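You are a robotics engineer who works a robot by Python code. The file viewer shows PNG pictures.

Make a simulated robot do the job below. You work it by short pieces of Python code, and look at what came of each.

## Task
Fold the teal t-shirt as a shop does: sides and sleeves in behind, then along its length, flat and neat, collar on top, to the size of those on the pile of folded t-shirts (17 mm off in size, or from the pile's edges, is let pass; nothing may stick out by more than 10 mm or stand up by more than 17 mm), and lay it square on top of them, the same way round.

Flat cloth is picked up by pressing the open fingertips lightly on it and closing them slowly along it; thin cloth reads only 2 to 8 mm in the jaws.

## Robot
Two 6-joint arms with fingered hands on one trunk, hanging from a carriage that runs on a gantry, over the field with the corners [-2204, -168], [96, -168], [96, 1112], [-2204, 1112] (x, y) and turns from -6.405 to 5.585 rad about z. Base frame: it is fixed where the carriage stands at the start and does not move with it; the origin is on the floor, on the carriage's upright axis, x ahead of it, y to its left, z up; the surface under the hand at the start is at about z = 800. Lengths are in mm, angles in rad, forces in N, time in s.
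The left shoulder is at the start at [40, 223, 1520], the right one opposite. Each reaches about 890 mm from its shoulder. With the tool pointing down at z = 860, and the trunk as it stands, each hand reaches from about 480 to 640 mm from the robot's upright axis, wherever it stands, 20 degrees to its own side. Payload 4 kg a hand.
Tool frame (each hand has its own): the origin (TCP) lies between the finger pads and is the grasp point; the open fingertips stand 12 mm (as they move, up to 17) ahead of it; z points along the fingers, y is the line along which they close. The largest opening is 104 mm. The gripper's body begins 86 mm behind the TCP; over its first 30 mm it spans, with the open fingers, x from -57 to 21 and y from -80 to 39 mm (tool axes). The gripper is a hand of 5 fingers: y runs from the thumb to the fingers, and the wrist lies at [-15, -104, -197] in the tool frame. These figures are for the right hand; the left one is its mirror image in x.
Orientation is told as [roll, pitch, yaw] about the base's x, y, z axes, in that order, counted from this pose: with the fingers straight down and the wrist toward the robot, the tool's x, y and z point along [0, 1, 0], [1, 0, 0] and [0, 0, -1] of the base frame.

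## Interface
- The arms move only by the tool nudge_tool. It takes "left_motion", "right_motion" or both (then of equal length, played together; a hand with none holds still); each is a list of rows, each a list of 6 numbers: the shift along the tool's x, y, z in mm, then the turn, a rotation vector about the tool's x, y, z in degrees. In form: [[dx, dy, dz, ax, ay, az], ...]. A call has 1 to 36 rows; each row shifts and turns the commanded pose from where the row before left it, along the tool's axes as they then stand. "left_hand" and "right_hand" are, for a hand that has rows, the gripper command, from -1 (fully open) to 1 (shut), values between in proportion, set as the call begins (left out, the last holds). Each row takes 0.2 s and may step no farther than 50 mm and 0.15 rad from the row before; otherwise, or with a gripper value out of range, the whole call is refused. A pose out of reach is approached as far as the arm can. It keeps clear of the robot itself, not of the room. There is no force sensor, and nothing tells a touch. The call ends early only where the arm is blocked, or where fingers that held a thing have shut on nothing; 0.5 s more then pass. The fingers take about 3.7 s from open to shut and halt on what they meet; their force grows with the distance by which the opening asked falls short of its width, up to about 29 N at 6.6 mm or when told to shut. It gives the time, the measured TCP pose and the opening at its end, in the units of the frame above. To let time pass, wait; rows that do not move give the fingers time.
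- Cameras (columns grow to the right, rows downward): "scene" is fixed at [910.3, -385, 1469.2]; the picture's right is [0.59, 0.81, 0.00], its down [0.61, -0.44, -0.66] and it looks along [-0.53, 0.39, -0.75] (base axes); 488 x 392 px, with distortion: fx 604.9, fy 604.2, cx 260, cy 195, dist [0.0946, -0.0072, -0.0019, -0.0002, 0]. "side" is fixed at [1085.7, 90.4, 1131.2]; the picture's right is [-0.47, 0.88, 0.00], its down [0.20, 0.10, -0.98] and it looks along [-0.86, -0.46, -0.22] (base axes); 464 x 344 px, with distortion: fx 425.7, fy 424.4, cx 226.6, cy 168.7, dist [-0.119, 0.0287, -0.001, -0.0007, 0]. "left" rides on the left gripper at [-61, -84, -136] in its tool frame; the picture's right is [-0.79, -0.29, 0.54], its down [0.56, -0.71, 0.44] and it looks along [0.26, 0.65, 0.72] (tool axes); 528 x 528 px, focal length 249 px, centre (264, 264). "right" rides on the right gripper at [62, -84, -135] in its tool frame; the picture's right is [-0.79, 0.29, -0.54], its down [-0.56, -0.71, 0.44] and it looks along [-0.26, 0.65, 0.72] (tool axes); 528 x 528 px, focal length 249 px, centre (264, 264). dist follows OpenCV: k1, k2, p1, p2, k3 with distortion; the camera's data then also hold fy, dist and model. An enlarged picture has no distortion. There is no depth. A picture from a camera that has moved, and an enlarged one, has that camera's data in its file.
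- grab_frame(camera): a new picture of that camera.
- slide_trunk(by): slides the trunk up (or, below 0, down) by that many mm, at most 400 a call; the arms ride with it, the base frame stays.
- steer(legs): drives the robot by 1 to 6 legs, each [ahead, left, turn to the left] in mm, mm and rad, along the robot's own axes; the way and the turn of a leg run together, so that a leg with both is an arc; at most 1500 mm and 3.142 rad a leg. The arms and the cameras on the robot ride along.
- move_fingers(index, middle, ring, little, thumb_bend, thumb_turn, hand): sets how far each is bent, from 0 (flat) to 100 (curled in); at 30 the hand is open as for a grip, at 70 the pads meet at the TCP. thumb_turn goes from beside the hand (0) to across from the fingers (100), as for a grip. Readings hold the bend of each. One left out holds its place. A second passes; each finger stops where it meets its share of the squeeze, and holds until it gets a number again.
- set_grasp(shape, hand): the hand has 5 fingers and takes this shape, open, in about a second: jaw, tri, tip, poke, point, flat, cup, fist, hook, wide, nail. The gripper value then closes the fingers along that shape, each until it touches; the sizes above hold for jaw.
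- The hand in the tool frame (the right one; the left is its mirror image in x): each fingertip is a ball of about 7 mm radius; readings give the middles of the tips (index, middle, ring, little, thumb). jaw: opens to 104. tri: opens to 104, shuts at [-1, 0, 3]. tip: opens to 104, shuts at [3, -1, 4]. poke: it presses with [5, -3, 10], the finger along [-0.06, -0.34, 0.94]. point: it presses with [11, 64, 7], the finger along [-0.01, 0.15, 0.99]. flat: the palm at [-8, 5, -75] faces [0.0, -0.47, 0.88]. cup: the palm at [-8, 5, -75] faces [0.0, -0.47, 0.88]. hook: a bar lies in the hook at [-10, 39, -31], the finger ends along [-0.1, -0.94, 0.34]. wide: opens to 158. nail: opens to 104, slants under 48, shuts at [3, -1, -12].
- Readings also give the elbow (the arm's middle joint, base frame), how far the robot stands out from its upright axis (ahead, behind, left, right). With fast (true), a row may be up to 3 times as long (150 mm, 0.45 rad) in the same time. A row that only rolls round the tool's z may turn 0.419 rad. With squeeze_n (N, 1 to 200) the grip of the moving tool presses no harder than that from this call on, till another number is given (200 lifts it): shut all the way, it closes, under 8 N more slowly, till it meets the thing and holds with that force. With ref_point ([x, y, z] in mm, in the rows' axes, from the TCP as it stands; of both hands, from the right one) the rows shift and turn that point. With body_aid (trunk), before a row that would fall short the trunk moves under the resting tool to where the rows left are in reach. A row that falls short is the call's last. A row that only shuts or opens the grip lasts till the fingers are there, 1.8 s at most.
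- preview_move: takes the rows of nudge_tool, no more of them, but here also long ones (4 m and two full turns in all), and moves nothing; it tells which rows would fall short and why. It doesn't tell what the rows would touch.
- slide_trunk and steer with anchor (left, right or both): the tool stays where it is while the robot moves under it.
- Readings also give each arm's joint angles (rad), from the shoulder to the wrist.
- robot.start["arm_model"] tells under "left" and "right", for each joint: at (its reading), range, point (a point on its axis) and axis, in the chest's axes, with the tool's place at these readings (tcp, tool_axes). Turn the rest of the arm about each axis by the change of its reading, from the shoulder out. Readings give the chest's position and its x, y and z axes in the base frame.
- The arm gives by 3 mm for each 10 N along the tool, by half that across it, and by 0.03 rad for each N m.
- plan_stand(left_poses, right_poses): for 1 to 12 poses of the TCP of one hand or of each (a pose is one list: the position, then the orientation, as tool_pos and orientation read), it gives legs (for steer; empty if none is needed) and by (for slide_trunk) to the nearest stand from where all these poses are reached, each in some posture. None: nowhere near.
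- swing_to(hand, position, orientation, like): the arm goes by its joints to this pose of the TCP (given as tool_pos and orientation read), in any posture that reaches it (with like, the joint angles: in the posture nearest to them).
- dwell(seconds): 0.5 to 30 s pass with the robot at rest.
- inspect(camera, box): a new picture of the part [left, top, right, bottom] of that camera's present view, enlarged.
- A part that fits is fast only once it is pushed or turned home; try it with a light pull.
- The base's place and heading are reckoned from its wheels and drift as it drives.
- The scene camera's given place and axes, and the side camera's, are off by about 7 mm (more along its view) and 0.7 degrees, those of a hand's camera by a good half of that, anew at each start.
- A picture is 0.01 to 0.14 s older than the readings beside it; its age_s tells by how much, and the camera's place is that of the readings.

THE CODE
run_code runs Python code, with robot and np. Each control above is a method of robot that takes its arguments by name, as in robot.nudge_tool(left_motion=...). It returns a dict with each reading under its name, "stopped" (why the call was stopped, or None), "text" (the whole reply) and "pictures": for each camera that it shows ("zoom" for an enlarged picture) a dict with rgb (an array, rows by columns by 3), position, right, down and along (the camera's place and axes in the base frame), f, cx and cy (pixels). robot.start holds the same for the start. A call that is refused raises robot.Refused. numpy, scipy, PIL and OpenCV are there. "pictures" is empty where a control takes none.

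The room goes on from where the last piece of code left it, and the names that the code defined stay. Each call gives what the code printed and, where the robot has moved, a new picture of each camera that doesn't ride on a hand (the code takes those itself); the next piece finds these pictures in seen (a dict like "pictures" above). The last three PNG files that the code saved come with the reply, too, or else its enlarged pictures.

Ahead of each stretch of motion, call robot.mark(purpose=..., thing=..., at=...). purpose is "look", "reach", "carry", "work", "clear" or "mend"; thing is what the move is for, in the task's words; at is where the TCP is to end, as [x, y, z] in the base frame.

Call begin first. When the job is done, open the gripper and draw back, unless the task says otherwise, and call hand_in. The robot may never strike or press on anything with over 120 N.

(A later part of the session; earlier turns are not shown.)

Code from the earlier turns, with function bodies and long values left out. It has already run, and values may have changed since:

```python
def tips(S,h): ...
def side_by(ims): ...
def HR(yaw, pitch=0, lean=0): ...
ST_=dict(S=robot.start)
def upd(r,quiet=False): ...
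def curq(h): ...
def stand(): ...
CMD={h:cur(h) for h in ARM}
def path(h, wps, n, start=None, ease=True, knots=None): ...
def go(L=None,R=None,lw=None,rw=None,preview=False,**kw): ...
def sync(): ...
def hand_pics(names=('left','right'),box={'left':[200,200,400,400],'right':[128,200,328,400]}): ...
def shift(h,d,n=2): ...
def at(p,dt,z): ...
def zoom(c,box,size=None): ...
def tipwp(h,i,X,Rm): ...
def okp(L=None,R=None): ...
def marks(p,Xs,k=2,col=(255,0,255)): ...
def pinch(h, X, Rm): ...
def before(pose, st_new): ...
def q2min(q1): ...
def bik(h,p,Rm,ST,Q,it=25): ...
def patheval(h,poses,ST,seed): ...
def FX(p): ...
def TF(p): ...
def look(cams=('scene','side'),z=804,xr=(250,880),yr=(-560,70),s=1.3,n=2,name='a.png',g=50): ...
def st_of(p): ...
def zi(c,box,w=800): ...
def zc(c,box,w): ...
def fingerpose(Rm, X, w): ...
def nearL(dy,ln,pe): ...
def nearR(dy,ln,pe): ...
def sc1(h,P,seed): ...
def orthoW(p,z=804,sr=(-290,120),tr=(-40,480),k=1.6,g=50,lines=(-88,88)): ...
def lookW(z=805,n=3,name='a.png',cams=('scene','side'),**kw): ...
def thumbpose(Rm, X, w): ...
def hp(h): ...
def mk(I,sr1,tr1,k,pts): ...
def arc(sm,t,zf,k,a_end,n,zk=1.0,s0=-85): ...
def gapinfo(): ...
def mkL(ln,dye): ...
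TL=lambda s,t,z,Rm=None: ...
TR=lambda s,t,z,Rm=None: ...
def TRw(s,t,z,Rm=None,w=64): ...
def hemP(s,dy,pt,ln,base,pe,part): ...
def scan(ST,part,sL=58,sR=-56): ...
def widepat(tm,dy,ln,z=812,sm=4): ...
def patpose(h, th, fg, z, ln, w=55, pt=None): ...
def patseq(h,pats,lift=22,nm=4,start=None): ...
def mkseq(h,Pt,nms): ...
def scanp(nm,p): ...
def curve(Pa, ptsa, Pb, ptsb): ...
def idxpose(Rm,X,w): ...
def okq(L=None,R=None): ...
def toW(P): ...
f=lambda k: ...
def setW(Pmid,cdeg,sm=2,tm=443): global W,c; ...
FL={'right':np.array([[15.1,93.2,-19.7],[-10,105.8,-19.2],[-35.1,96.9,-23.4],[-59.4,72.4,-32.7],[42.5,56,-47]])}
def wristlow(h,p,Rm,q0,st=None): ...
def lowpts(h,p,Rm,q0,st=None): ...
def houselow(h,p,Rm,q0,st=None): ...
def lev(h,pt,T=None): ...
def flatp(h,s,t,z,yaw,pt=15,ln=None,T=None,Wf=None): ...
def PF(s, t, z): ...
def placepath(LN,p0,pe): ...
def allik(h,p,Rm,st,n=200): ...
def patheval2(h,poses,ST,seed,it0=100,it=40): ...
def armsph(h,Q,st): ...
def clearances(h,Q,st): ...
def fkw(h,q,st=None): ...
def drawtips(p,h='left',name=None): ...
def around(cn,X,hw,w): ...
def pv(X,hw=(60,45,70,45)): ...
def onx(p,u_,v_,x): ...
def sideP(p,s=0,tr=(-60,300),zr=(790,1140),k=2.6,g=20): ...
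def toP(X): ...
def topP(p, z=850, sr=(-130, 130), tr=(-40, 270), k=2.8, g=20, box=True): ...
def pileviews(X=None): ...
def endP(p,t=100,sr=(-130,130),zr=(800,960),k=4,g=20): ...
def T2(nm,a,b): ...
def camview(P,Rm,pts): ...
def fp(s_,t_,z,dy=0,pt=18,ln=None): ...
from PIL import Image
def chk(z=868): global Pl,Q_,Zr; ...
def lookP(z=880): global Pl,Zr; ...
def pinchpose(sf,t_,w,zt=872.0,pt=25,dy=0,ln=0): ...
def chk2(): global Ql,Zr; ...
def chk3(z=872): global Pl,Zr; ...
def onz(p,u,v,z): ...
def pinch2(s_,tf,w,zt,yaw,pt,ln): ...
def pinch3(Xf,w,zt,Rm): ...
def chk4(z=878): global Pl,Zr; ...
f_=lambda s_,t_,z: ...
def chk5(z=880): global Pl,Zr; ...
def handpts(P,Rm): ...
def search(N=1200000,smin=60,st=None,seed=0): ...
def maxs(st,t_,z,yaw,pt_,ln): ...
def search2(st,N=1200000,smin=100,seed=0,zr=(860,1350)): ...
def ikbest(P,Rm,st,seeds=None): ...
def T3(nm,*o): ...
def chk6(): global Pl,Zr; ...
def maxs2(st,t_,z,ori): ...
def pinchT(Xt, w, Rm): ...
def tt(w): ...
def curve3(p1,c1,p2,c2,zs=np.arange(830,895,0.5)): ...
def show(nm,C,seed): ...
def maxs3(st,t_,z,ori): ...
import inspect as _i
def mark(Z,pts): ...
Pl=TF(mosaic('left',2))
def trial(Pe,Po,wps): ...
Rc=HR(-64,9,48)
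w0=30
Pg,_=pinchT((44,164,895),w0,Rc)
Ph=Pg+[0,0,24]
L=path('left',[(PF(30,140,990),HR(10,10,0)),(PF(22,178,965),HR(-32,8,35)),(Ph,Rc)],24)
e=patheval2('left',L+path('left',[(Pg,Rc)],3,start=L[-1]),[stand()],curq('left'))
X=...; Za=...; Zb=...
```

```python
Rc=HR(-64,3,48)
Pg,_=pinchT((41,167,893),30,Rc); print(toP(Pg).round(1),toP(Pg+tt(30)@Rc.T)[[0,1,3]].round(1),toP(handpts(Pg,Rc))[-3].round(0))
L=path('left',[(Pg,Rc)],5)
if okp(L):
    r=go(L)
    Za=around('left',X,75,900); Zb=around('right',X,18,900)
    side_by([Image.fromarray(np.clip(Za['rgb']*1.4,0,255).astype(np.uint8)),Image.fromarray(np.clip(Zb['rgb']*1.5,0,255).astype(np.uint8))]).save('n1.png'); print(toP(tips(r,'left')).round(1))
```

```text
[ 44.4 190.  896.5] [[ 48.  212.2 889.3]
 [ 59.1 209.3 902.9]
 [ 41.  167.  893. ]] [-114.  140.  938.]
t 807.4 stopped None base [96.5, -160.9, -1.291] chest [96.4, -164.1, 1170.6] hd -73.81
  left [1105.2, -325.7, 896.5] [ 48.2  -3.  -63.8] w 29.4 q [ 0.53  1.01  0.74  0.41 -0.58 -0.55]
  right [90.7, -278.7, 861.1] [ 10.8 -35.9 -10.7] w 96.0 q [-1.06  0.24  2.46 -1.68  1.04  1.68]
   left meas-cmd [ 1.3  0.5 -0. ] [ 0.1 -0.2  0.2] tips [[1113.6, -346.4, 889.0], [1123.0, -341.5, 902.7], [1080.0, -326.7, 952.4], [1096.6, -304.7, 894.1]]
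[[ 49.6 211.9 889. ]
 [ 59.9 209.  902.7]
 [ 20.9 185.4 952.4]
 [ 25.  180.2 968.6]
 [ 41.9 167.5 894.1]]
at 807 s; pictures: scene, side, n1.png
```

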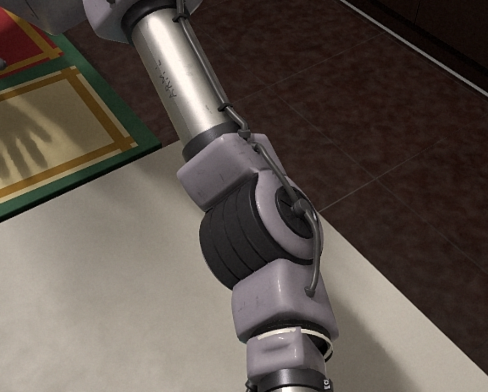

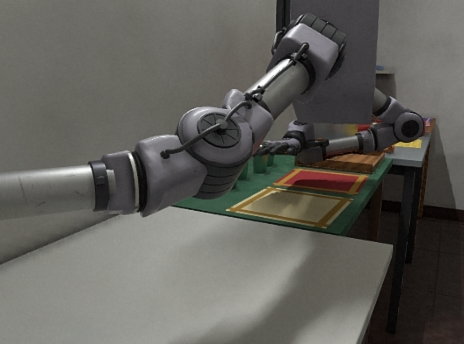

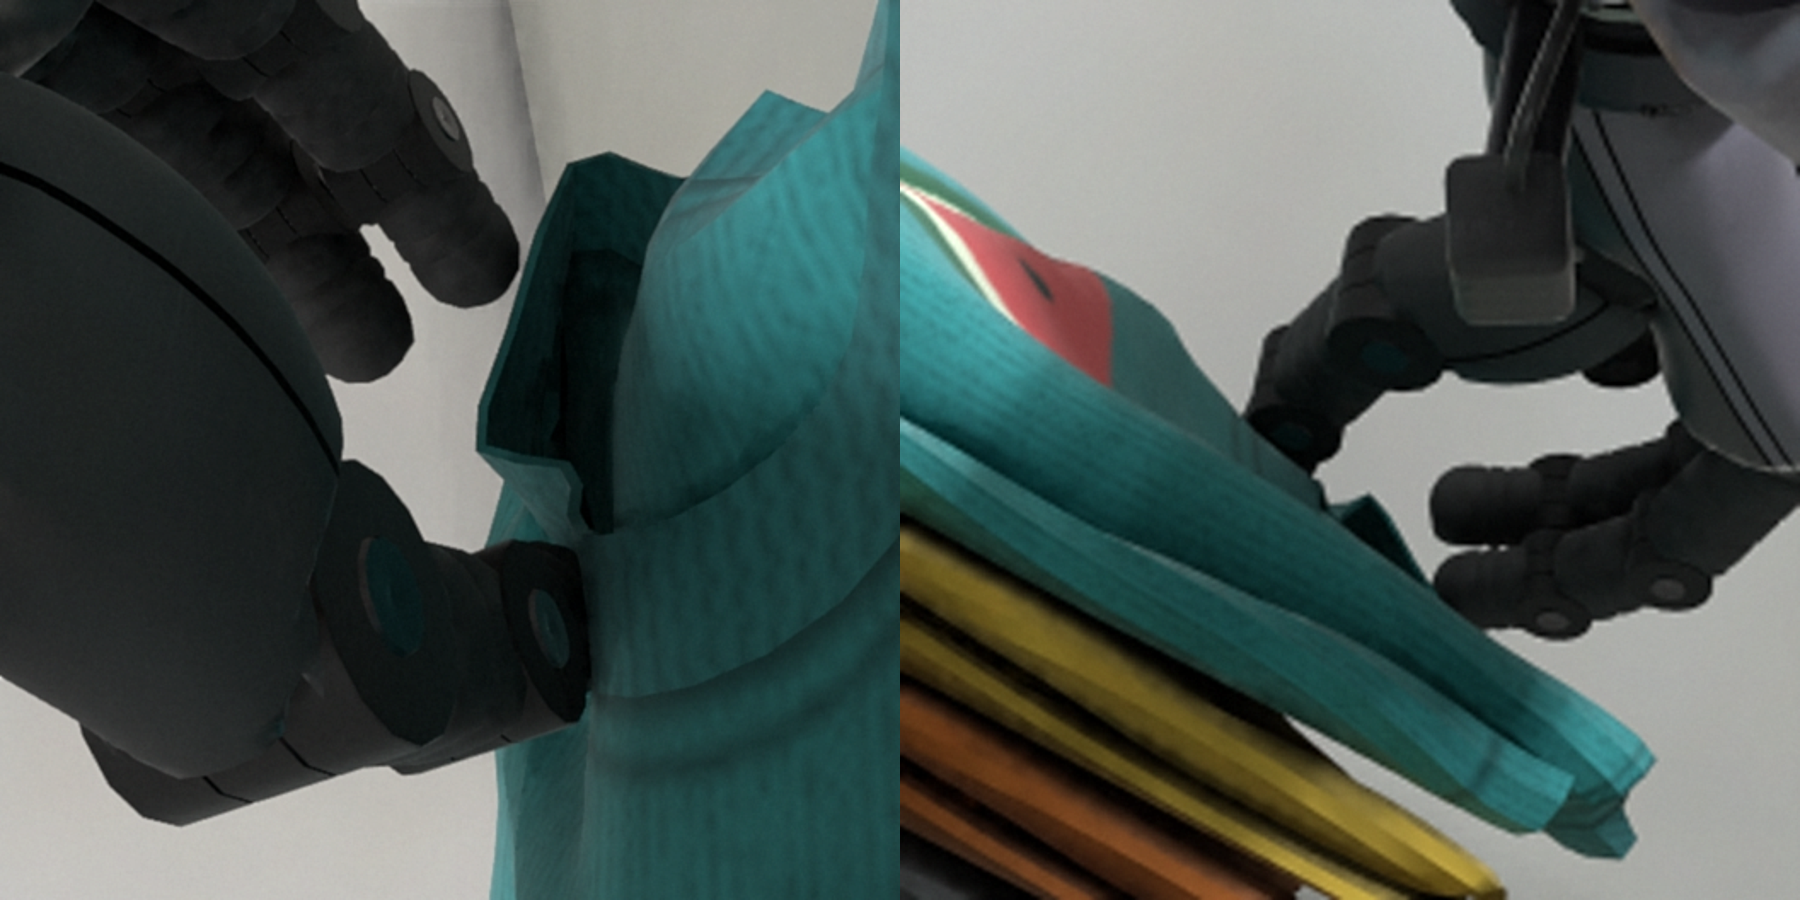

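```python
P1=Pg+[0,0,-6]
P2=P1+Rc@np.array([0,15,0])+[0,0,-1]
print(toP(P2).round(1),toP(P2+tt(0)@Rc.T)[[0,1,3]].round(1))
robot.mark(purpose='mend',thing="teal t-shirt: pinch the far collar tip",at=P2.round(1).tolist())
La=path('left',[(P1,Rc)],2)
Lb=path('left',[(P2,Rc)],6,start=La[-1],ease=False)+[(P2,Rc)]*3
if okp(La+Lb):
    r=go(La); r=go(Lb,lw=0); gapinfo()
    Za=around('left',PF(42,198,892),75,900); Zb=around('right',X,18,900)
    side_by([Image.fromarray(np.clip(Za['rgb']*1.4,0,255).astype(np.uint8)),Image.fromarray(np.clip(Zb['rgb']*1.5,0,255).astype(np.uint8))]).save('n1.png'); print(toP(tips(r,'left')).round(1))
```

```text
[ 48.  204.5 890.3] [[ 48.9 211.9 883.3]
 [ 59.1 209.3 895.9]
 [ 48.1 196.1 887.6]]
t 808.1 stopped None base [96.5, -160.9, -1.291] chest [96.4, -164.0, 1170.6] hd -73.81
  left [1105.0, -325.5, 890.4] [ 48.1  -3.  -63.8] w 29.4 q [ 0.54  1.    0.72  0.4  -0.57 -0.56]
  right [90.6, -278.7, 861.1] [ 10.8 -35.9 -10.7] w 96.0 q [-1.06  0.24  2.46 -1.68  1.04  1.68]
   left meas-cmd [ 1.1  0.7 -0.1] [ 0.  -0.1  0.2] tips [[1113.4, -346.2, 882.9], [1122.9, -341.2, 896.6], [1079.9, -326.5, 946.4], [1096.4, -304.5, 888.0]]
t 810.4 stopped None base [96.5, -160.9, -1.291] chest [96.4, -164.0, 1170.6] hd -73.81
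  left [1111.6, -339.3, 889.8] [ 48.1  -3.  -63.8] w 0.0 q [ 0.72  0.95  0.56  0.36 -0.53 -0.69]
  right [90.7, -278.6, 861.1] [ 10.8 -35.9 -10.7] w 96.0 q [-1.06  0.24  2.46 -1.68  1.04  1.68]
   left meas-cmd [ 1.1  0.3 -0.5] [ 0.  -0.1  0.2] tips [[1113.8, -345.5, 882.5], [1122.1, -338.6, 895.2], [1084.1, -342.0, 947.3], [1111.3, -333.7, 888.2]]
left thumb-index 13.3 thumb-middle 13.8 0.0
right thumb-index 50.6 thumb-middle 74.8 96.0
[[ 50.  211.  882.5]
 [ 59.6 206.  895.2]
 [ 21.8 201.3 947.3]
 [ 26.3 195.6 963. ]
 [ 50.1 199.  888.2]]
at 811 s; pictures: scene, side, n1.png
```

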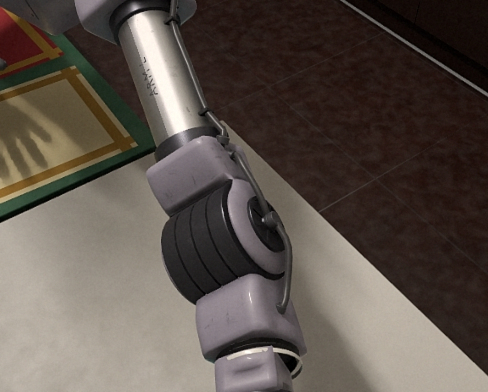

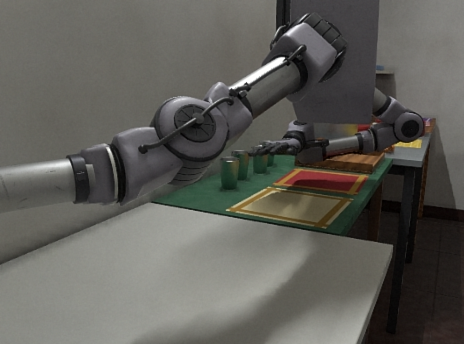

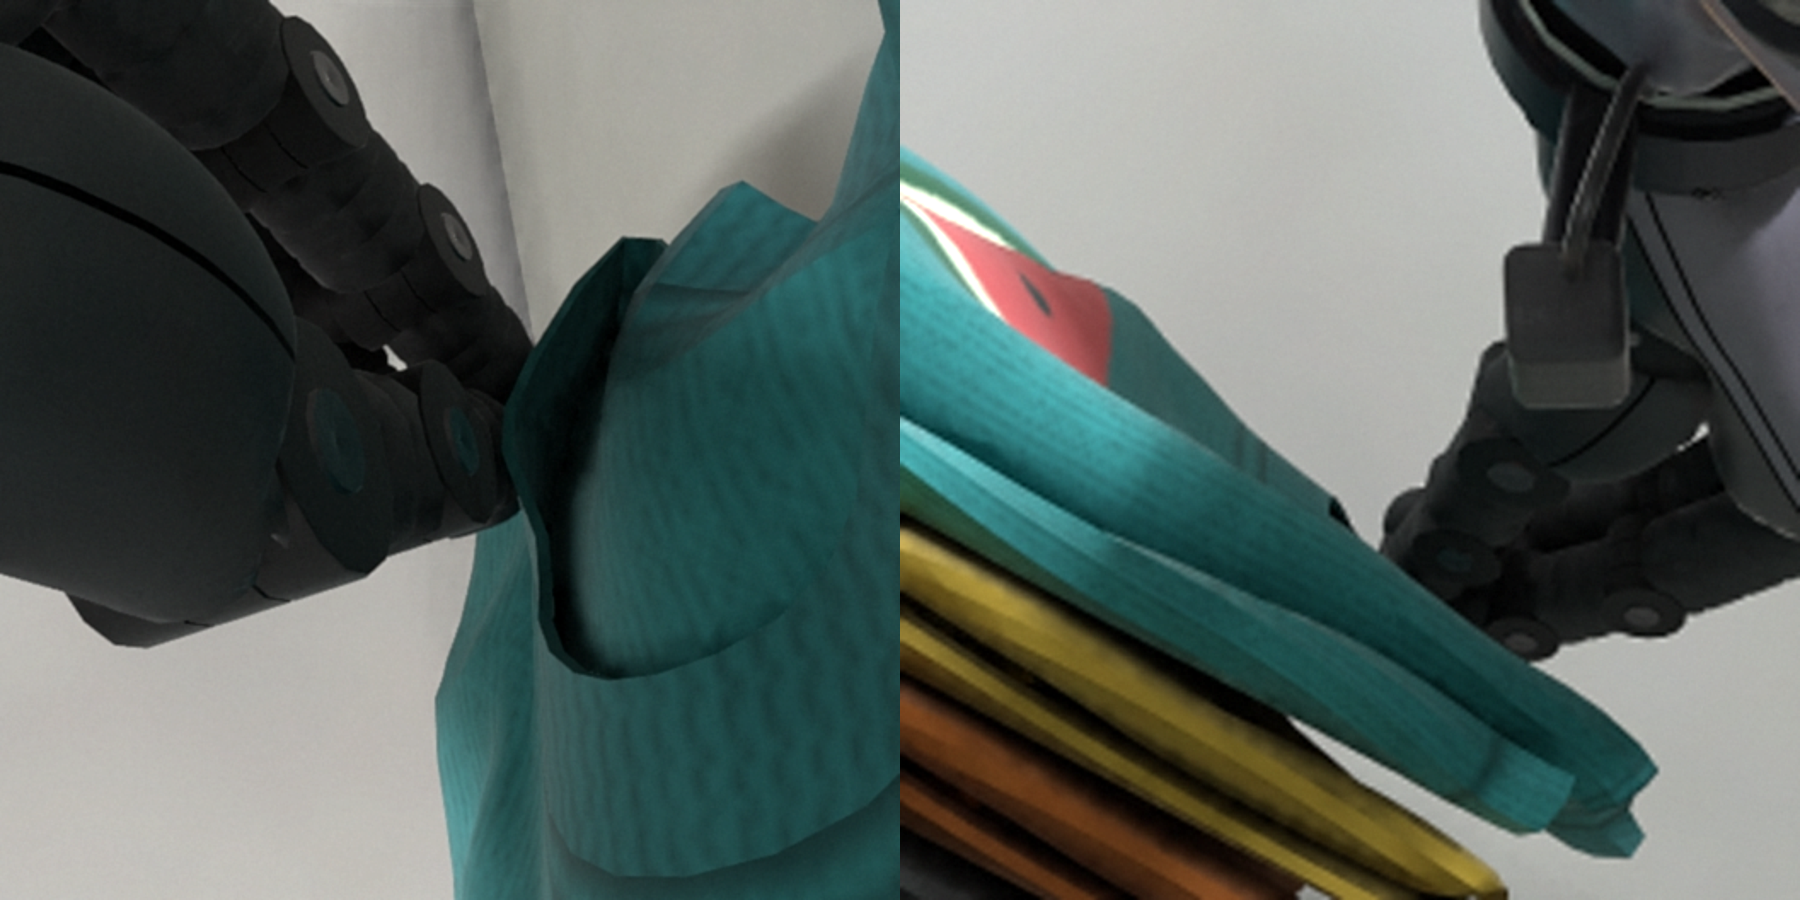

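```python
Z0=Za; Zb0=Zb
P3=PF(*(toP(P2)+[-3,11,0]))
robot.mark(purpose='mend',thing="teal t-shirt: draw the far collar tip out",at=P3.round(1).tolist())
La=path('left',[(P3,Rc)],4)
if okp(La):
    r=go(La); gapinfo()
    Za=around('left',PF(42,198,892),75,900); Zb=around('right',X,18,900)
    side_by([Image.fromarray(np.clip(Za['rgb']*1.4,0,255).astype(np.uint8)),Image.fromarray(np.clip(Zb['rgb']*1.5,0,255).astype(np.uint8))]).save('n1.png'); print(toP(tips(r,'left')).round(1))
```

```text
t 812.5 stopped None base [96.5, -160.9, -1.291] chest [96.3, -163.9, 1170.6] hd -73.81
  left [1110.9, -350.4, 889.9] [ 48.1  -3.  -63.8] w 0.0 q [ 0.8   0.92  0.49  0.31 -0.51 -0.71]
  right [90.6, -278.5, 861.1] [ 10.8 -35.9 -10.7] w 96.0 q [-1.06  0.24  2.46 -1.68  1.04  1.68]
   left meas-cmd [ 1.   0.6 -0.4] [ 0.  -0.1  0.2] tips [[1113.1, -356.6, 882.6], [1121.4, -349.7, 895.3], [1081.5, -355.0, 951.2], [1111.4, -345.6, 889.1]]
left thumb-index 12.9 thumb-middle 12.5 0.0
right thumb-index 50.6 thumb-middle 74.8 96.0
[[ 46.9 221.7 882.6]
 [ 56.6 216.7 895.3]
 [ 16.4 213.4 951.2]
 [ 22.4 207.7 965.9]
 [ 47.6 210.6 889.1]]
at 812 s; pictures: scene, side, n1.png
```

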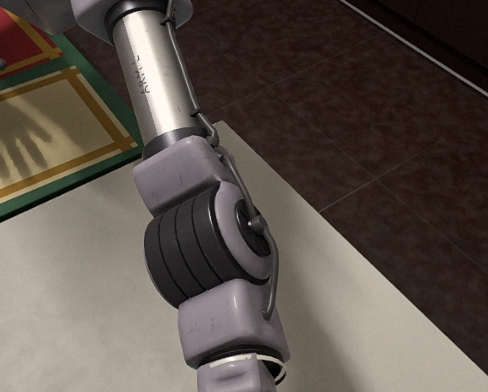

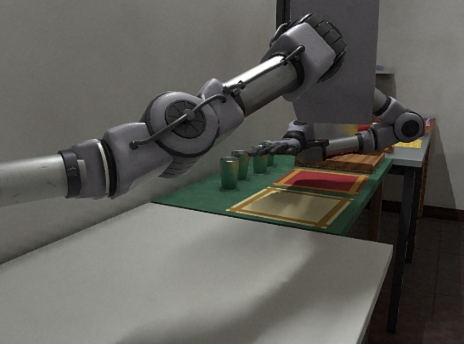

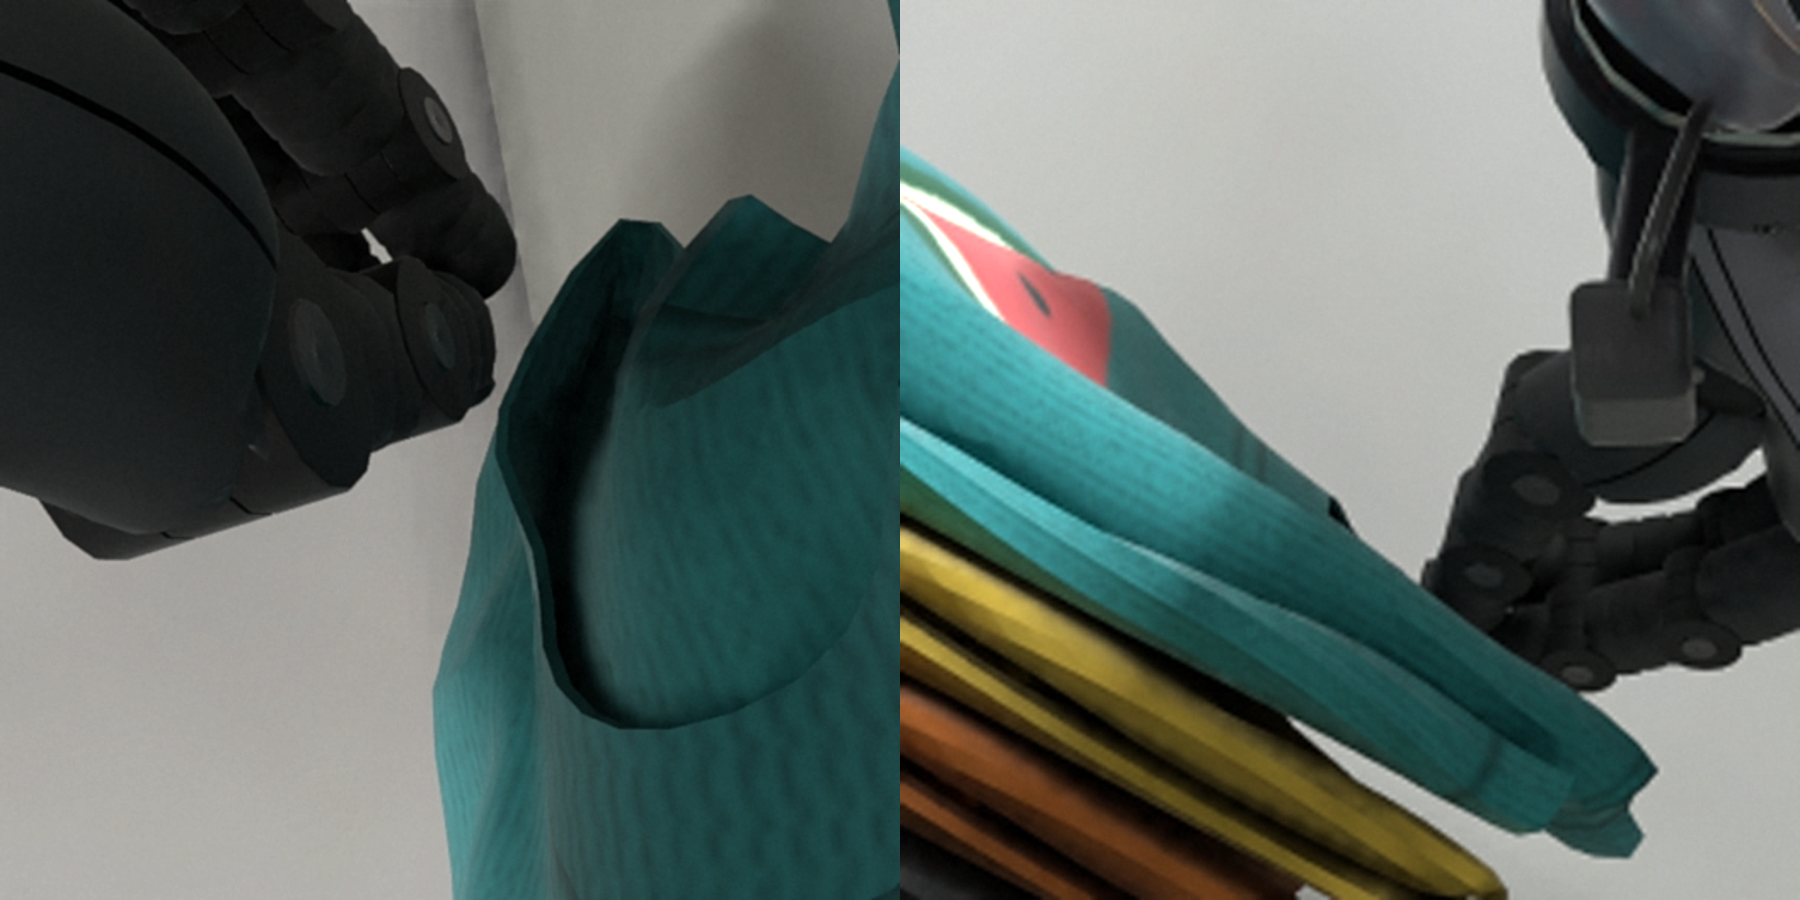

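```python
chk6()
def camview(P,Rm):
    C=P+Rm@np.array([-61,-84,-136.]); r_=Rm@np.array([-0.79,-0.29,0.54]); d_=Rm@np.array([0.56,-0.71,0.44]); a_=Rm@np.array([0.26,0.65,0.72])
    pts=np.array([PF(s,t,880) for s,t in ((-100,-12),(90,-12),(90,222),(-100,222))])-C
    return toP(C).round(0),np.c_[264+249*(pts@r_)/(pts@a_),264+249*(pts@d_)/(pts@a_)].round(0).tolist()
for P,Rm in ((PF(70,125,988),HR(26,13,-27)),(PF(60,110,1000),HR(26,0,-20)),(PF(60,110,1010),HR(10,-5,-10)),(PF(70,110,1020),HR(10,-5,0)),(PF(60,130,1020),HR(-10,-5,10)),(PF(70,100,1030),HR(10,-10,-10)),(PF(60,140,1010),HR(-30,0,20))):
    L=path('left',[(PF(35,205,930),HR(-50,3,42)),(P,Rm)],20)
    e=patheval2('left',L,[stand()],curq('left')); print(toP(P),e['ok'],e['sv'].round(0),e['Q'][-1,0].round(2),camview(P,Rm))
```

```text
[ 70. 125. 988.] [ True] [18.] [ 0.26  1.29  0.91  0.48 -0.88  1.47] (array([ -44.,  145., 1114.]), [[14.0, 820.0], [155.0, 387.0], [384.0, 360.0], [610.0, 859.0]])
[  60.  110. 1000.] [ True] [10.] [ 1.08  1.12  0.46  0.2  -1.1   0.92] (array([ -19.,  140., 1149.]), [[153.0, 622.0], [188.0, 354.0], [393.0, 322.0], [523.0, 631.0]])
[  60.  110. 1010.] [False] [3.] [ 1.54  1.02  0.13 -0.02 -1.16  0.29] (array([ -12.,  144., 1161.]), [[266.0, 618.0], [209.0, 374.0], [384.0, 279.0], [564.0, 496.0]])
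[  70.  110. 1020.] [False] [0.] [ 1.57  0.96  0.13 -0.19 -1.17  0.22] (array([  -4.,  168., 1163.]), [[313.0, 607.0], [241.0, 377.0], [409.0, 270.0], [635.0, 504.0]])
[  60.  130. 1020.] [False] [1.] [ 1.19  0.97  0.61  0.14 -1.38 -0.12] (array([ -39.,  180., 1150.]), [[422.0, 638.0], [266.0, 411.0], [371.0, 246.0], [654.0, 373.0]])
[  70.  100. 1030.] [False] [0.] [ 1.31  1.04  0.53  0.23 -1.44  0.18] (array([  11.,  134., 1187.]), [[288.0, 581.0], [223.0, 370.0], [390.0, 278.0], [547.0, 472.0]])
[  60.  140. 1010.] [False] [0.] [ 1.19  0.99  0.53  0.2  -1.17 -0.4 ] (array([ -72.,  160., 1117.]), [[656.0, 800.0], [314.0, 467.0], [356.0, 247.0], [704.0, 252.0]])
at 812 s; pictures: n1.png, n2.png
```

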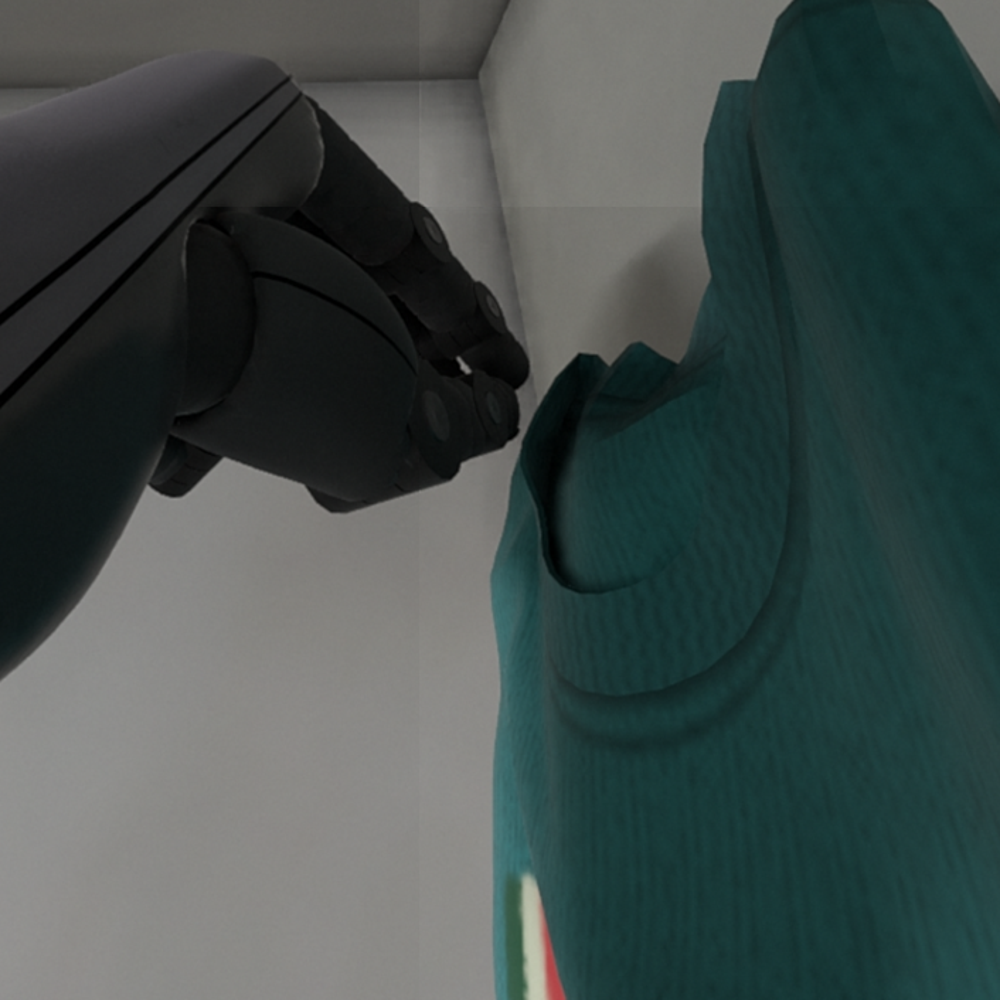

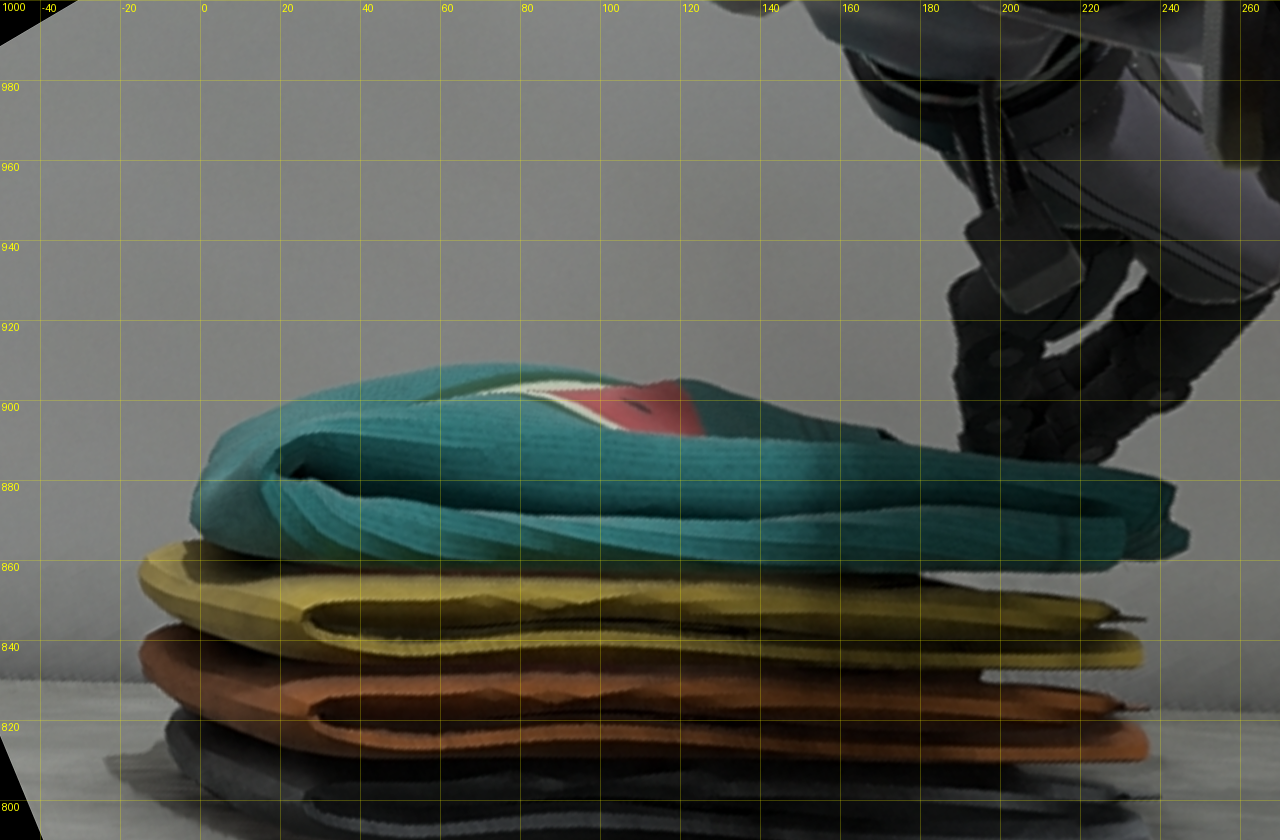

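```python
print(FL['left']); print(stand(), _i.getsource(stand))
```

```text
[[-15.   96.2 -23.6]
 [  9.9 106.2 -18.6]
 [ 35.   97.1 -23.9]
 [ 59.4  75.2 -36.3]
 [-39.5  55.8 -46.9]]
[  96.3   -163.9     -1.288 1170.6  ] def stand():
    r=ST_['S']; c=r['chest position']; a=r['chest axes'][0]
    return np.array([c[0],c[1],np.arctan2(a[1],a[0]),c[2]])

at 812 s; pictures: none, as the robot has not moved
```

```python
st0=stand()
for zc_ in (1170,1220,1270,1320):
    st=st0.copy(); st[3]=zc_
    for dy in (-25,0,20):
        row=[]
        for t_ in (70,110,150):
            for s_ in (-30,25,70):
                P,Rm=fp(s_,t_,882,dy,22); q,sc,sv=ikbest(P,Rm,st); row.append('%5.1f'%max(sc,-1))
            row.append('|')
        print(zc_,dy,' '.join(row))
```

```text
1170 -25  -1.0  -1.0  -1.0 |  -1.0  -1.0  -1.0 |  -1.0  -1.0   0.2 |
1170 0  -1.0  -1.0   0.3 |   0.5   1.2   1.6 |   1.9   2.0   2.0 |
1170 20   1.8   1.9   1.6 |   2.3   2.0   1.3 |   2.3   1.6  -1.0 |
1220 -25  -1.0  -1.0  -1.0 |  -1.0  -1.0   0.7 |  -1.0   1.0   1.1 |
1220 0   0.9   1.4   1.8 |   1.9   2.1   2.1 |   2.5   2.4   1.9 |
1220 20   2.3   2.0   1.4 |   2.4   1.8   0.3 |   2.2   1.1  -1.0 |
1270 -25  -1.0   0.9   0.2 |   1.3   1.1   0.6 |   1.7   1.3   0.9 |
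1270 0   2.3   2.4   2.2 |   2.7   2.5   1.9 |   2.8   2.3   1.2 |
1270 20   2.4   1.8   0.0 |   2.2   1.1  -1.0 |   1.7  -1.0  -1.0 |
1320 -25   1.3   0.5  -1.0 |   1.3   0.6  -1.0 |   1.4   0.7  -1.0 |
1320 0   2.8   2.3   1.4 |   2.7   2.0   0.5 |   2.5   1.5  -1.0 |
1320 20   2.2   0.9  -1.0 |   1.6  -1.0  -1.0 |   0.3  -1.0  -1.0 |
at 812 s; pictures: none, as the robot has not moved
```

```python
Ph=fp(62,118,950,8,22); print(toP(Ph[0]),camview(*Ph))
L=path('left',[(PF(30,200,930),HR(-50,6,42)),(PF(0,165,975),HR(-15,14,25)),Ph],20)
e=patheval2('left',L,[stand()],curq('left')); print(e['ok'],e['sv'].round(0),e['marg'].round(2),e['Q'][-1,0].round(2))
robot.mark(purpose='reach',thing="teal t-shirt: bulge over the print, to press it flat",at=Ph[0].round(1).tolist())
if e['ok'][0] and e['sv'][0]>8 and okp(L):
    r=go(L,lw=70)
    r=upd(robot.set_grasp(shape='flat',hand='left'),True)
    lookP(890)
```

```text
[-27.313 141.677 893.564] (array([-149.,  212.,  991.]), [[82.0, 497.0], [176.0, 302.0], [343.0, 206.0], [473.0, 399.0]])
[ True] [29.] [0.54] [ 0.16  1.06  1.18  0.03 -1.27  1.5 ]
t 817.1 stopped None base [96.5, -160.9, -1.291] chest [96.8, -164.1, 1170.7] hd -73.80
  left [1025.1, -294.1, 897.4] [ -3.5 -21.7  20.4] w 68.8 q [ 0.17  1.07  1.18  0.04 -1.28  1.49]
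  right [91.3, -278.8, 860.9] [ 10.8 -36.  -10.7] w 96.0 q [-1.06  0.24  2.46 -1.68  1.04  1.68]
   left meas-cmd [1.6 0.1 3.8] [-0.1  0.3  0.1] tips [[1065.7, -288.9, 909.8], [1059.4, -271.0, 908.4], [990.2, -276.1, 944.5], [989.4, -306.3, 878.4]]
[-150.294  210.318  995.709]
at 818 s; pictures: scene, side, n1.png, n2.png
```

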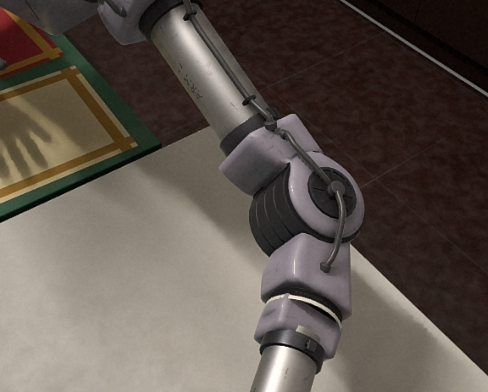

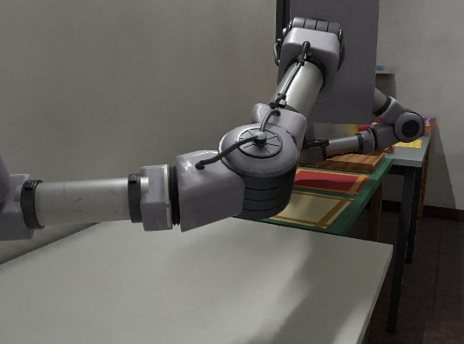

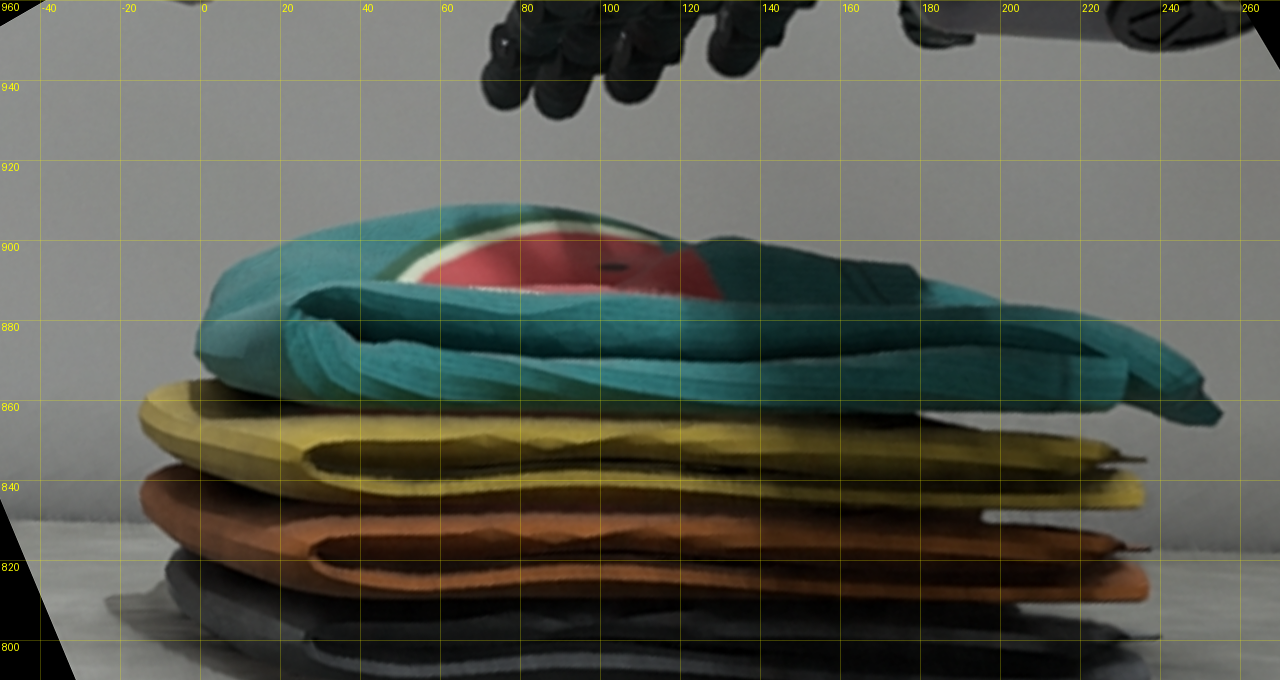

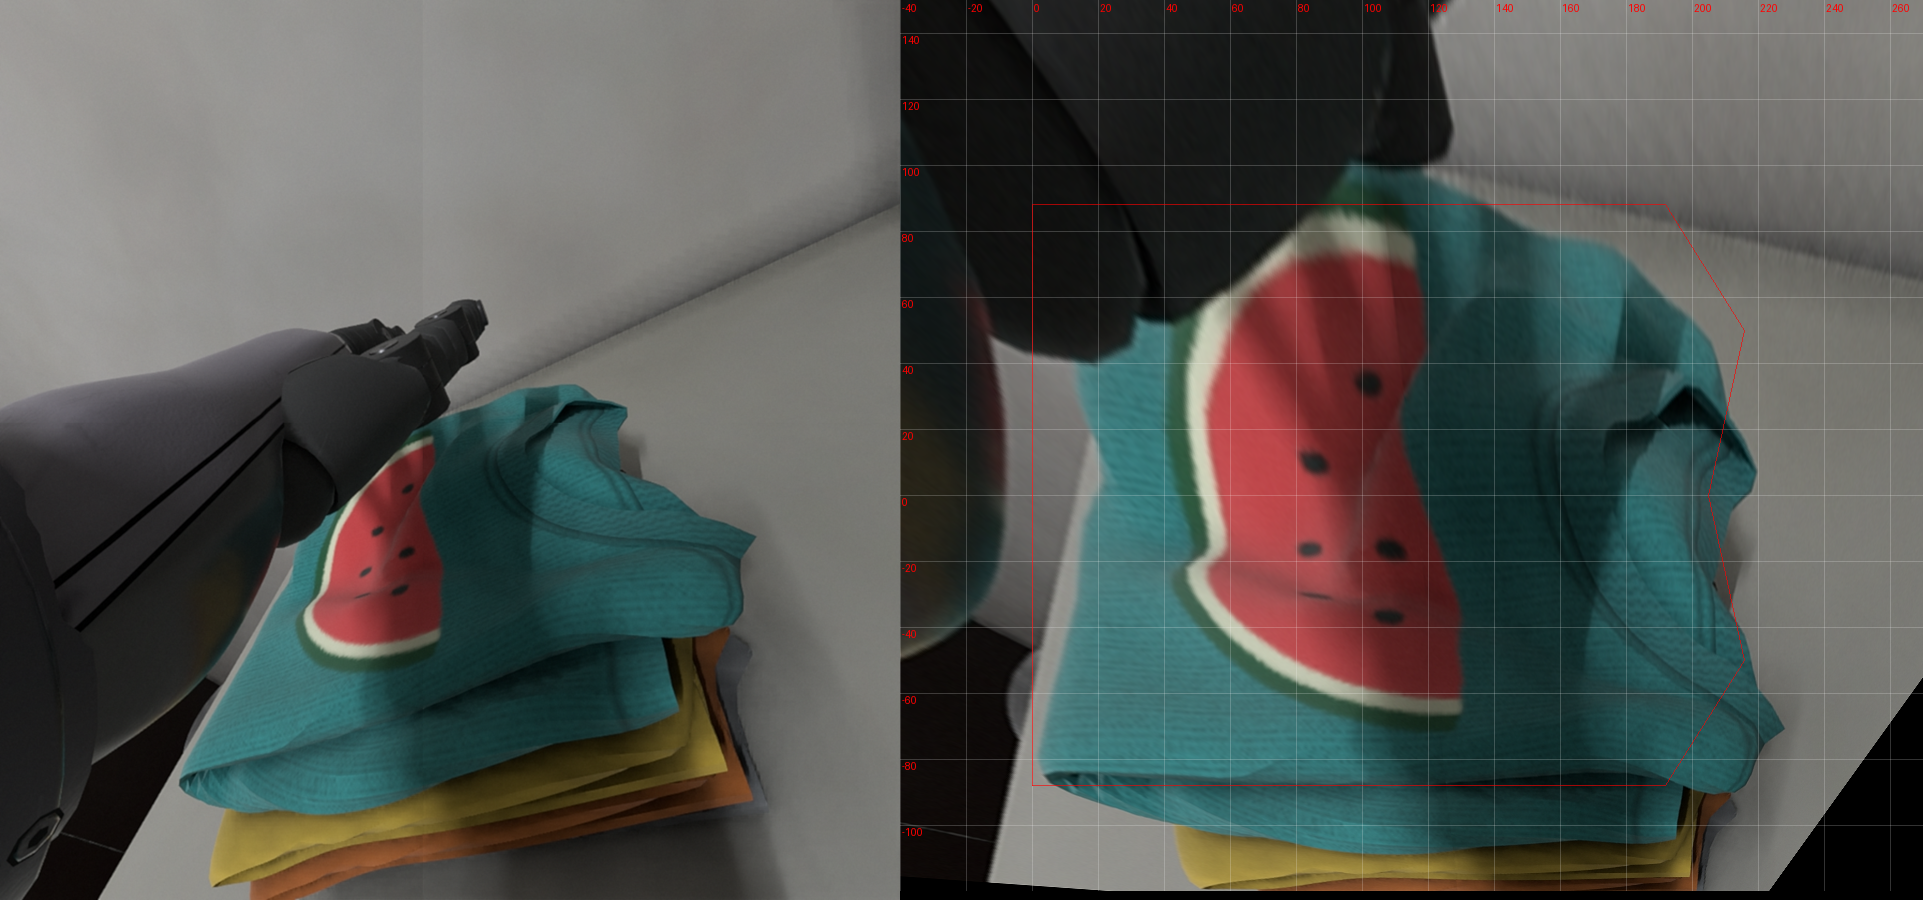

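```python
Za=around('left',PF(-50,200,870),85,1000); Zb=around('right',PF(-50,200,865),15,1000)
side_by([Image.fromarray(np.clip(Za['rgb']*1.3,0,255).astype(np.uint8)),Image.fromarray(np.clip(Zb['rgb']*1.5,0,255).astype(np.uint8))]).save('n1.png')
Zc=around('left',PF(-70,30,870),70,1000); Zd=around('right',PF(-70,20,865),15,1000)
side_by([Image.fromarray(np.clip(Zc['rgb']*1.3,0,255).astype(np.uint8)),Image.fromarray(np.clip(Zd['rgb']*1.5,0,255).astype(np.uint8))]).save('n2.png')
print(toP(tips(ST_['S'],'left')).round(1)); sync(); print(toP(CMD['left'][0]))
```

```text
[[ 54.2 143.6 949.3]
 [ 59.8 118.4 942.2]
 [ 46.7  96.  940.6]
 [ 19.4  74.9 944.3]
 [  9.9 182.  957.2]]
[-25.965 141.619 893.6  ]
at 818 s; pictures: n1.png, n2.png
```

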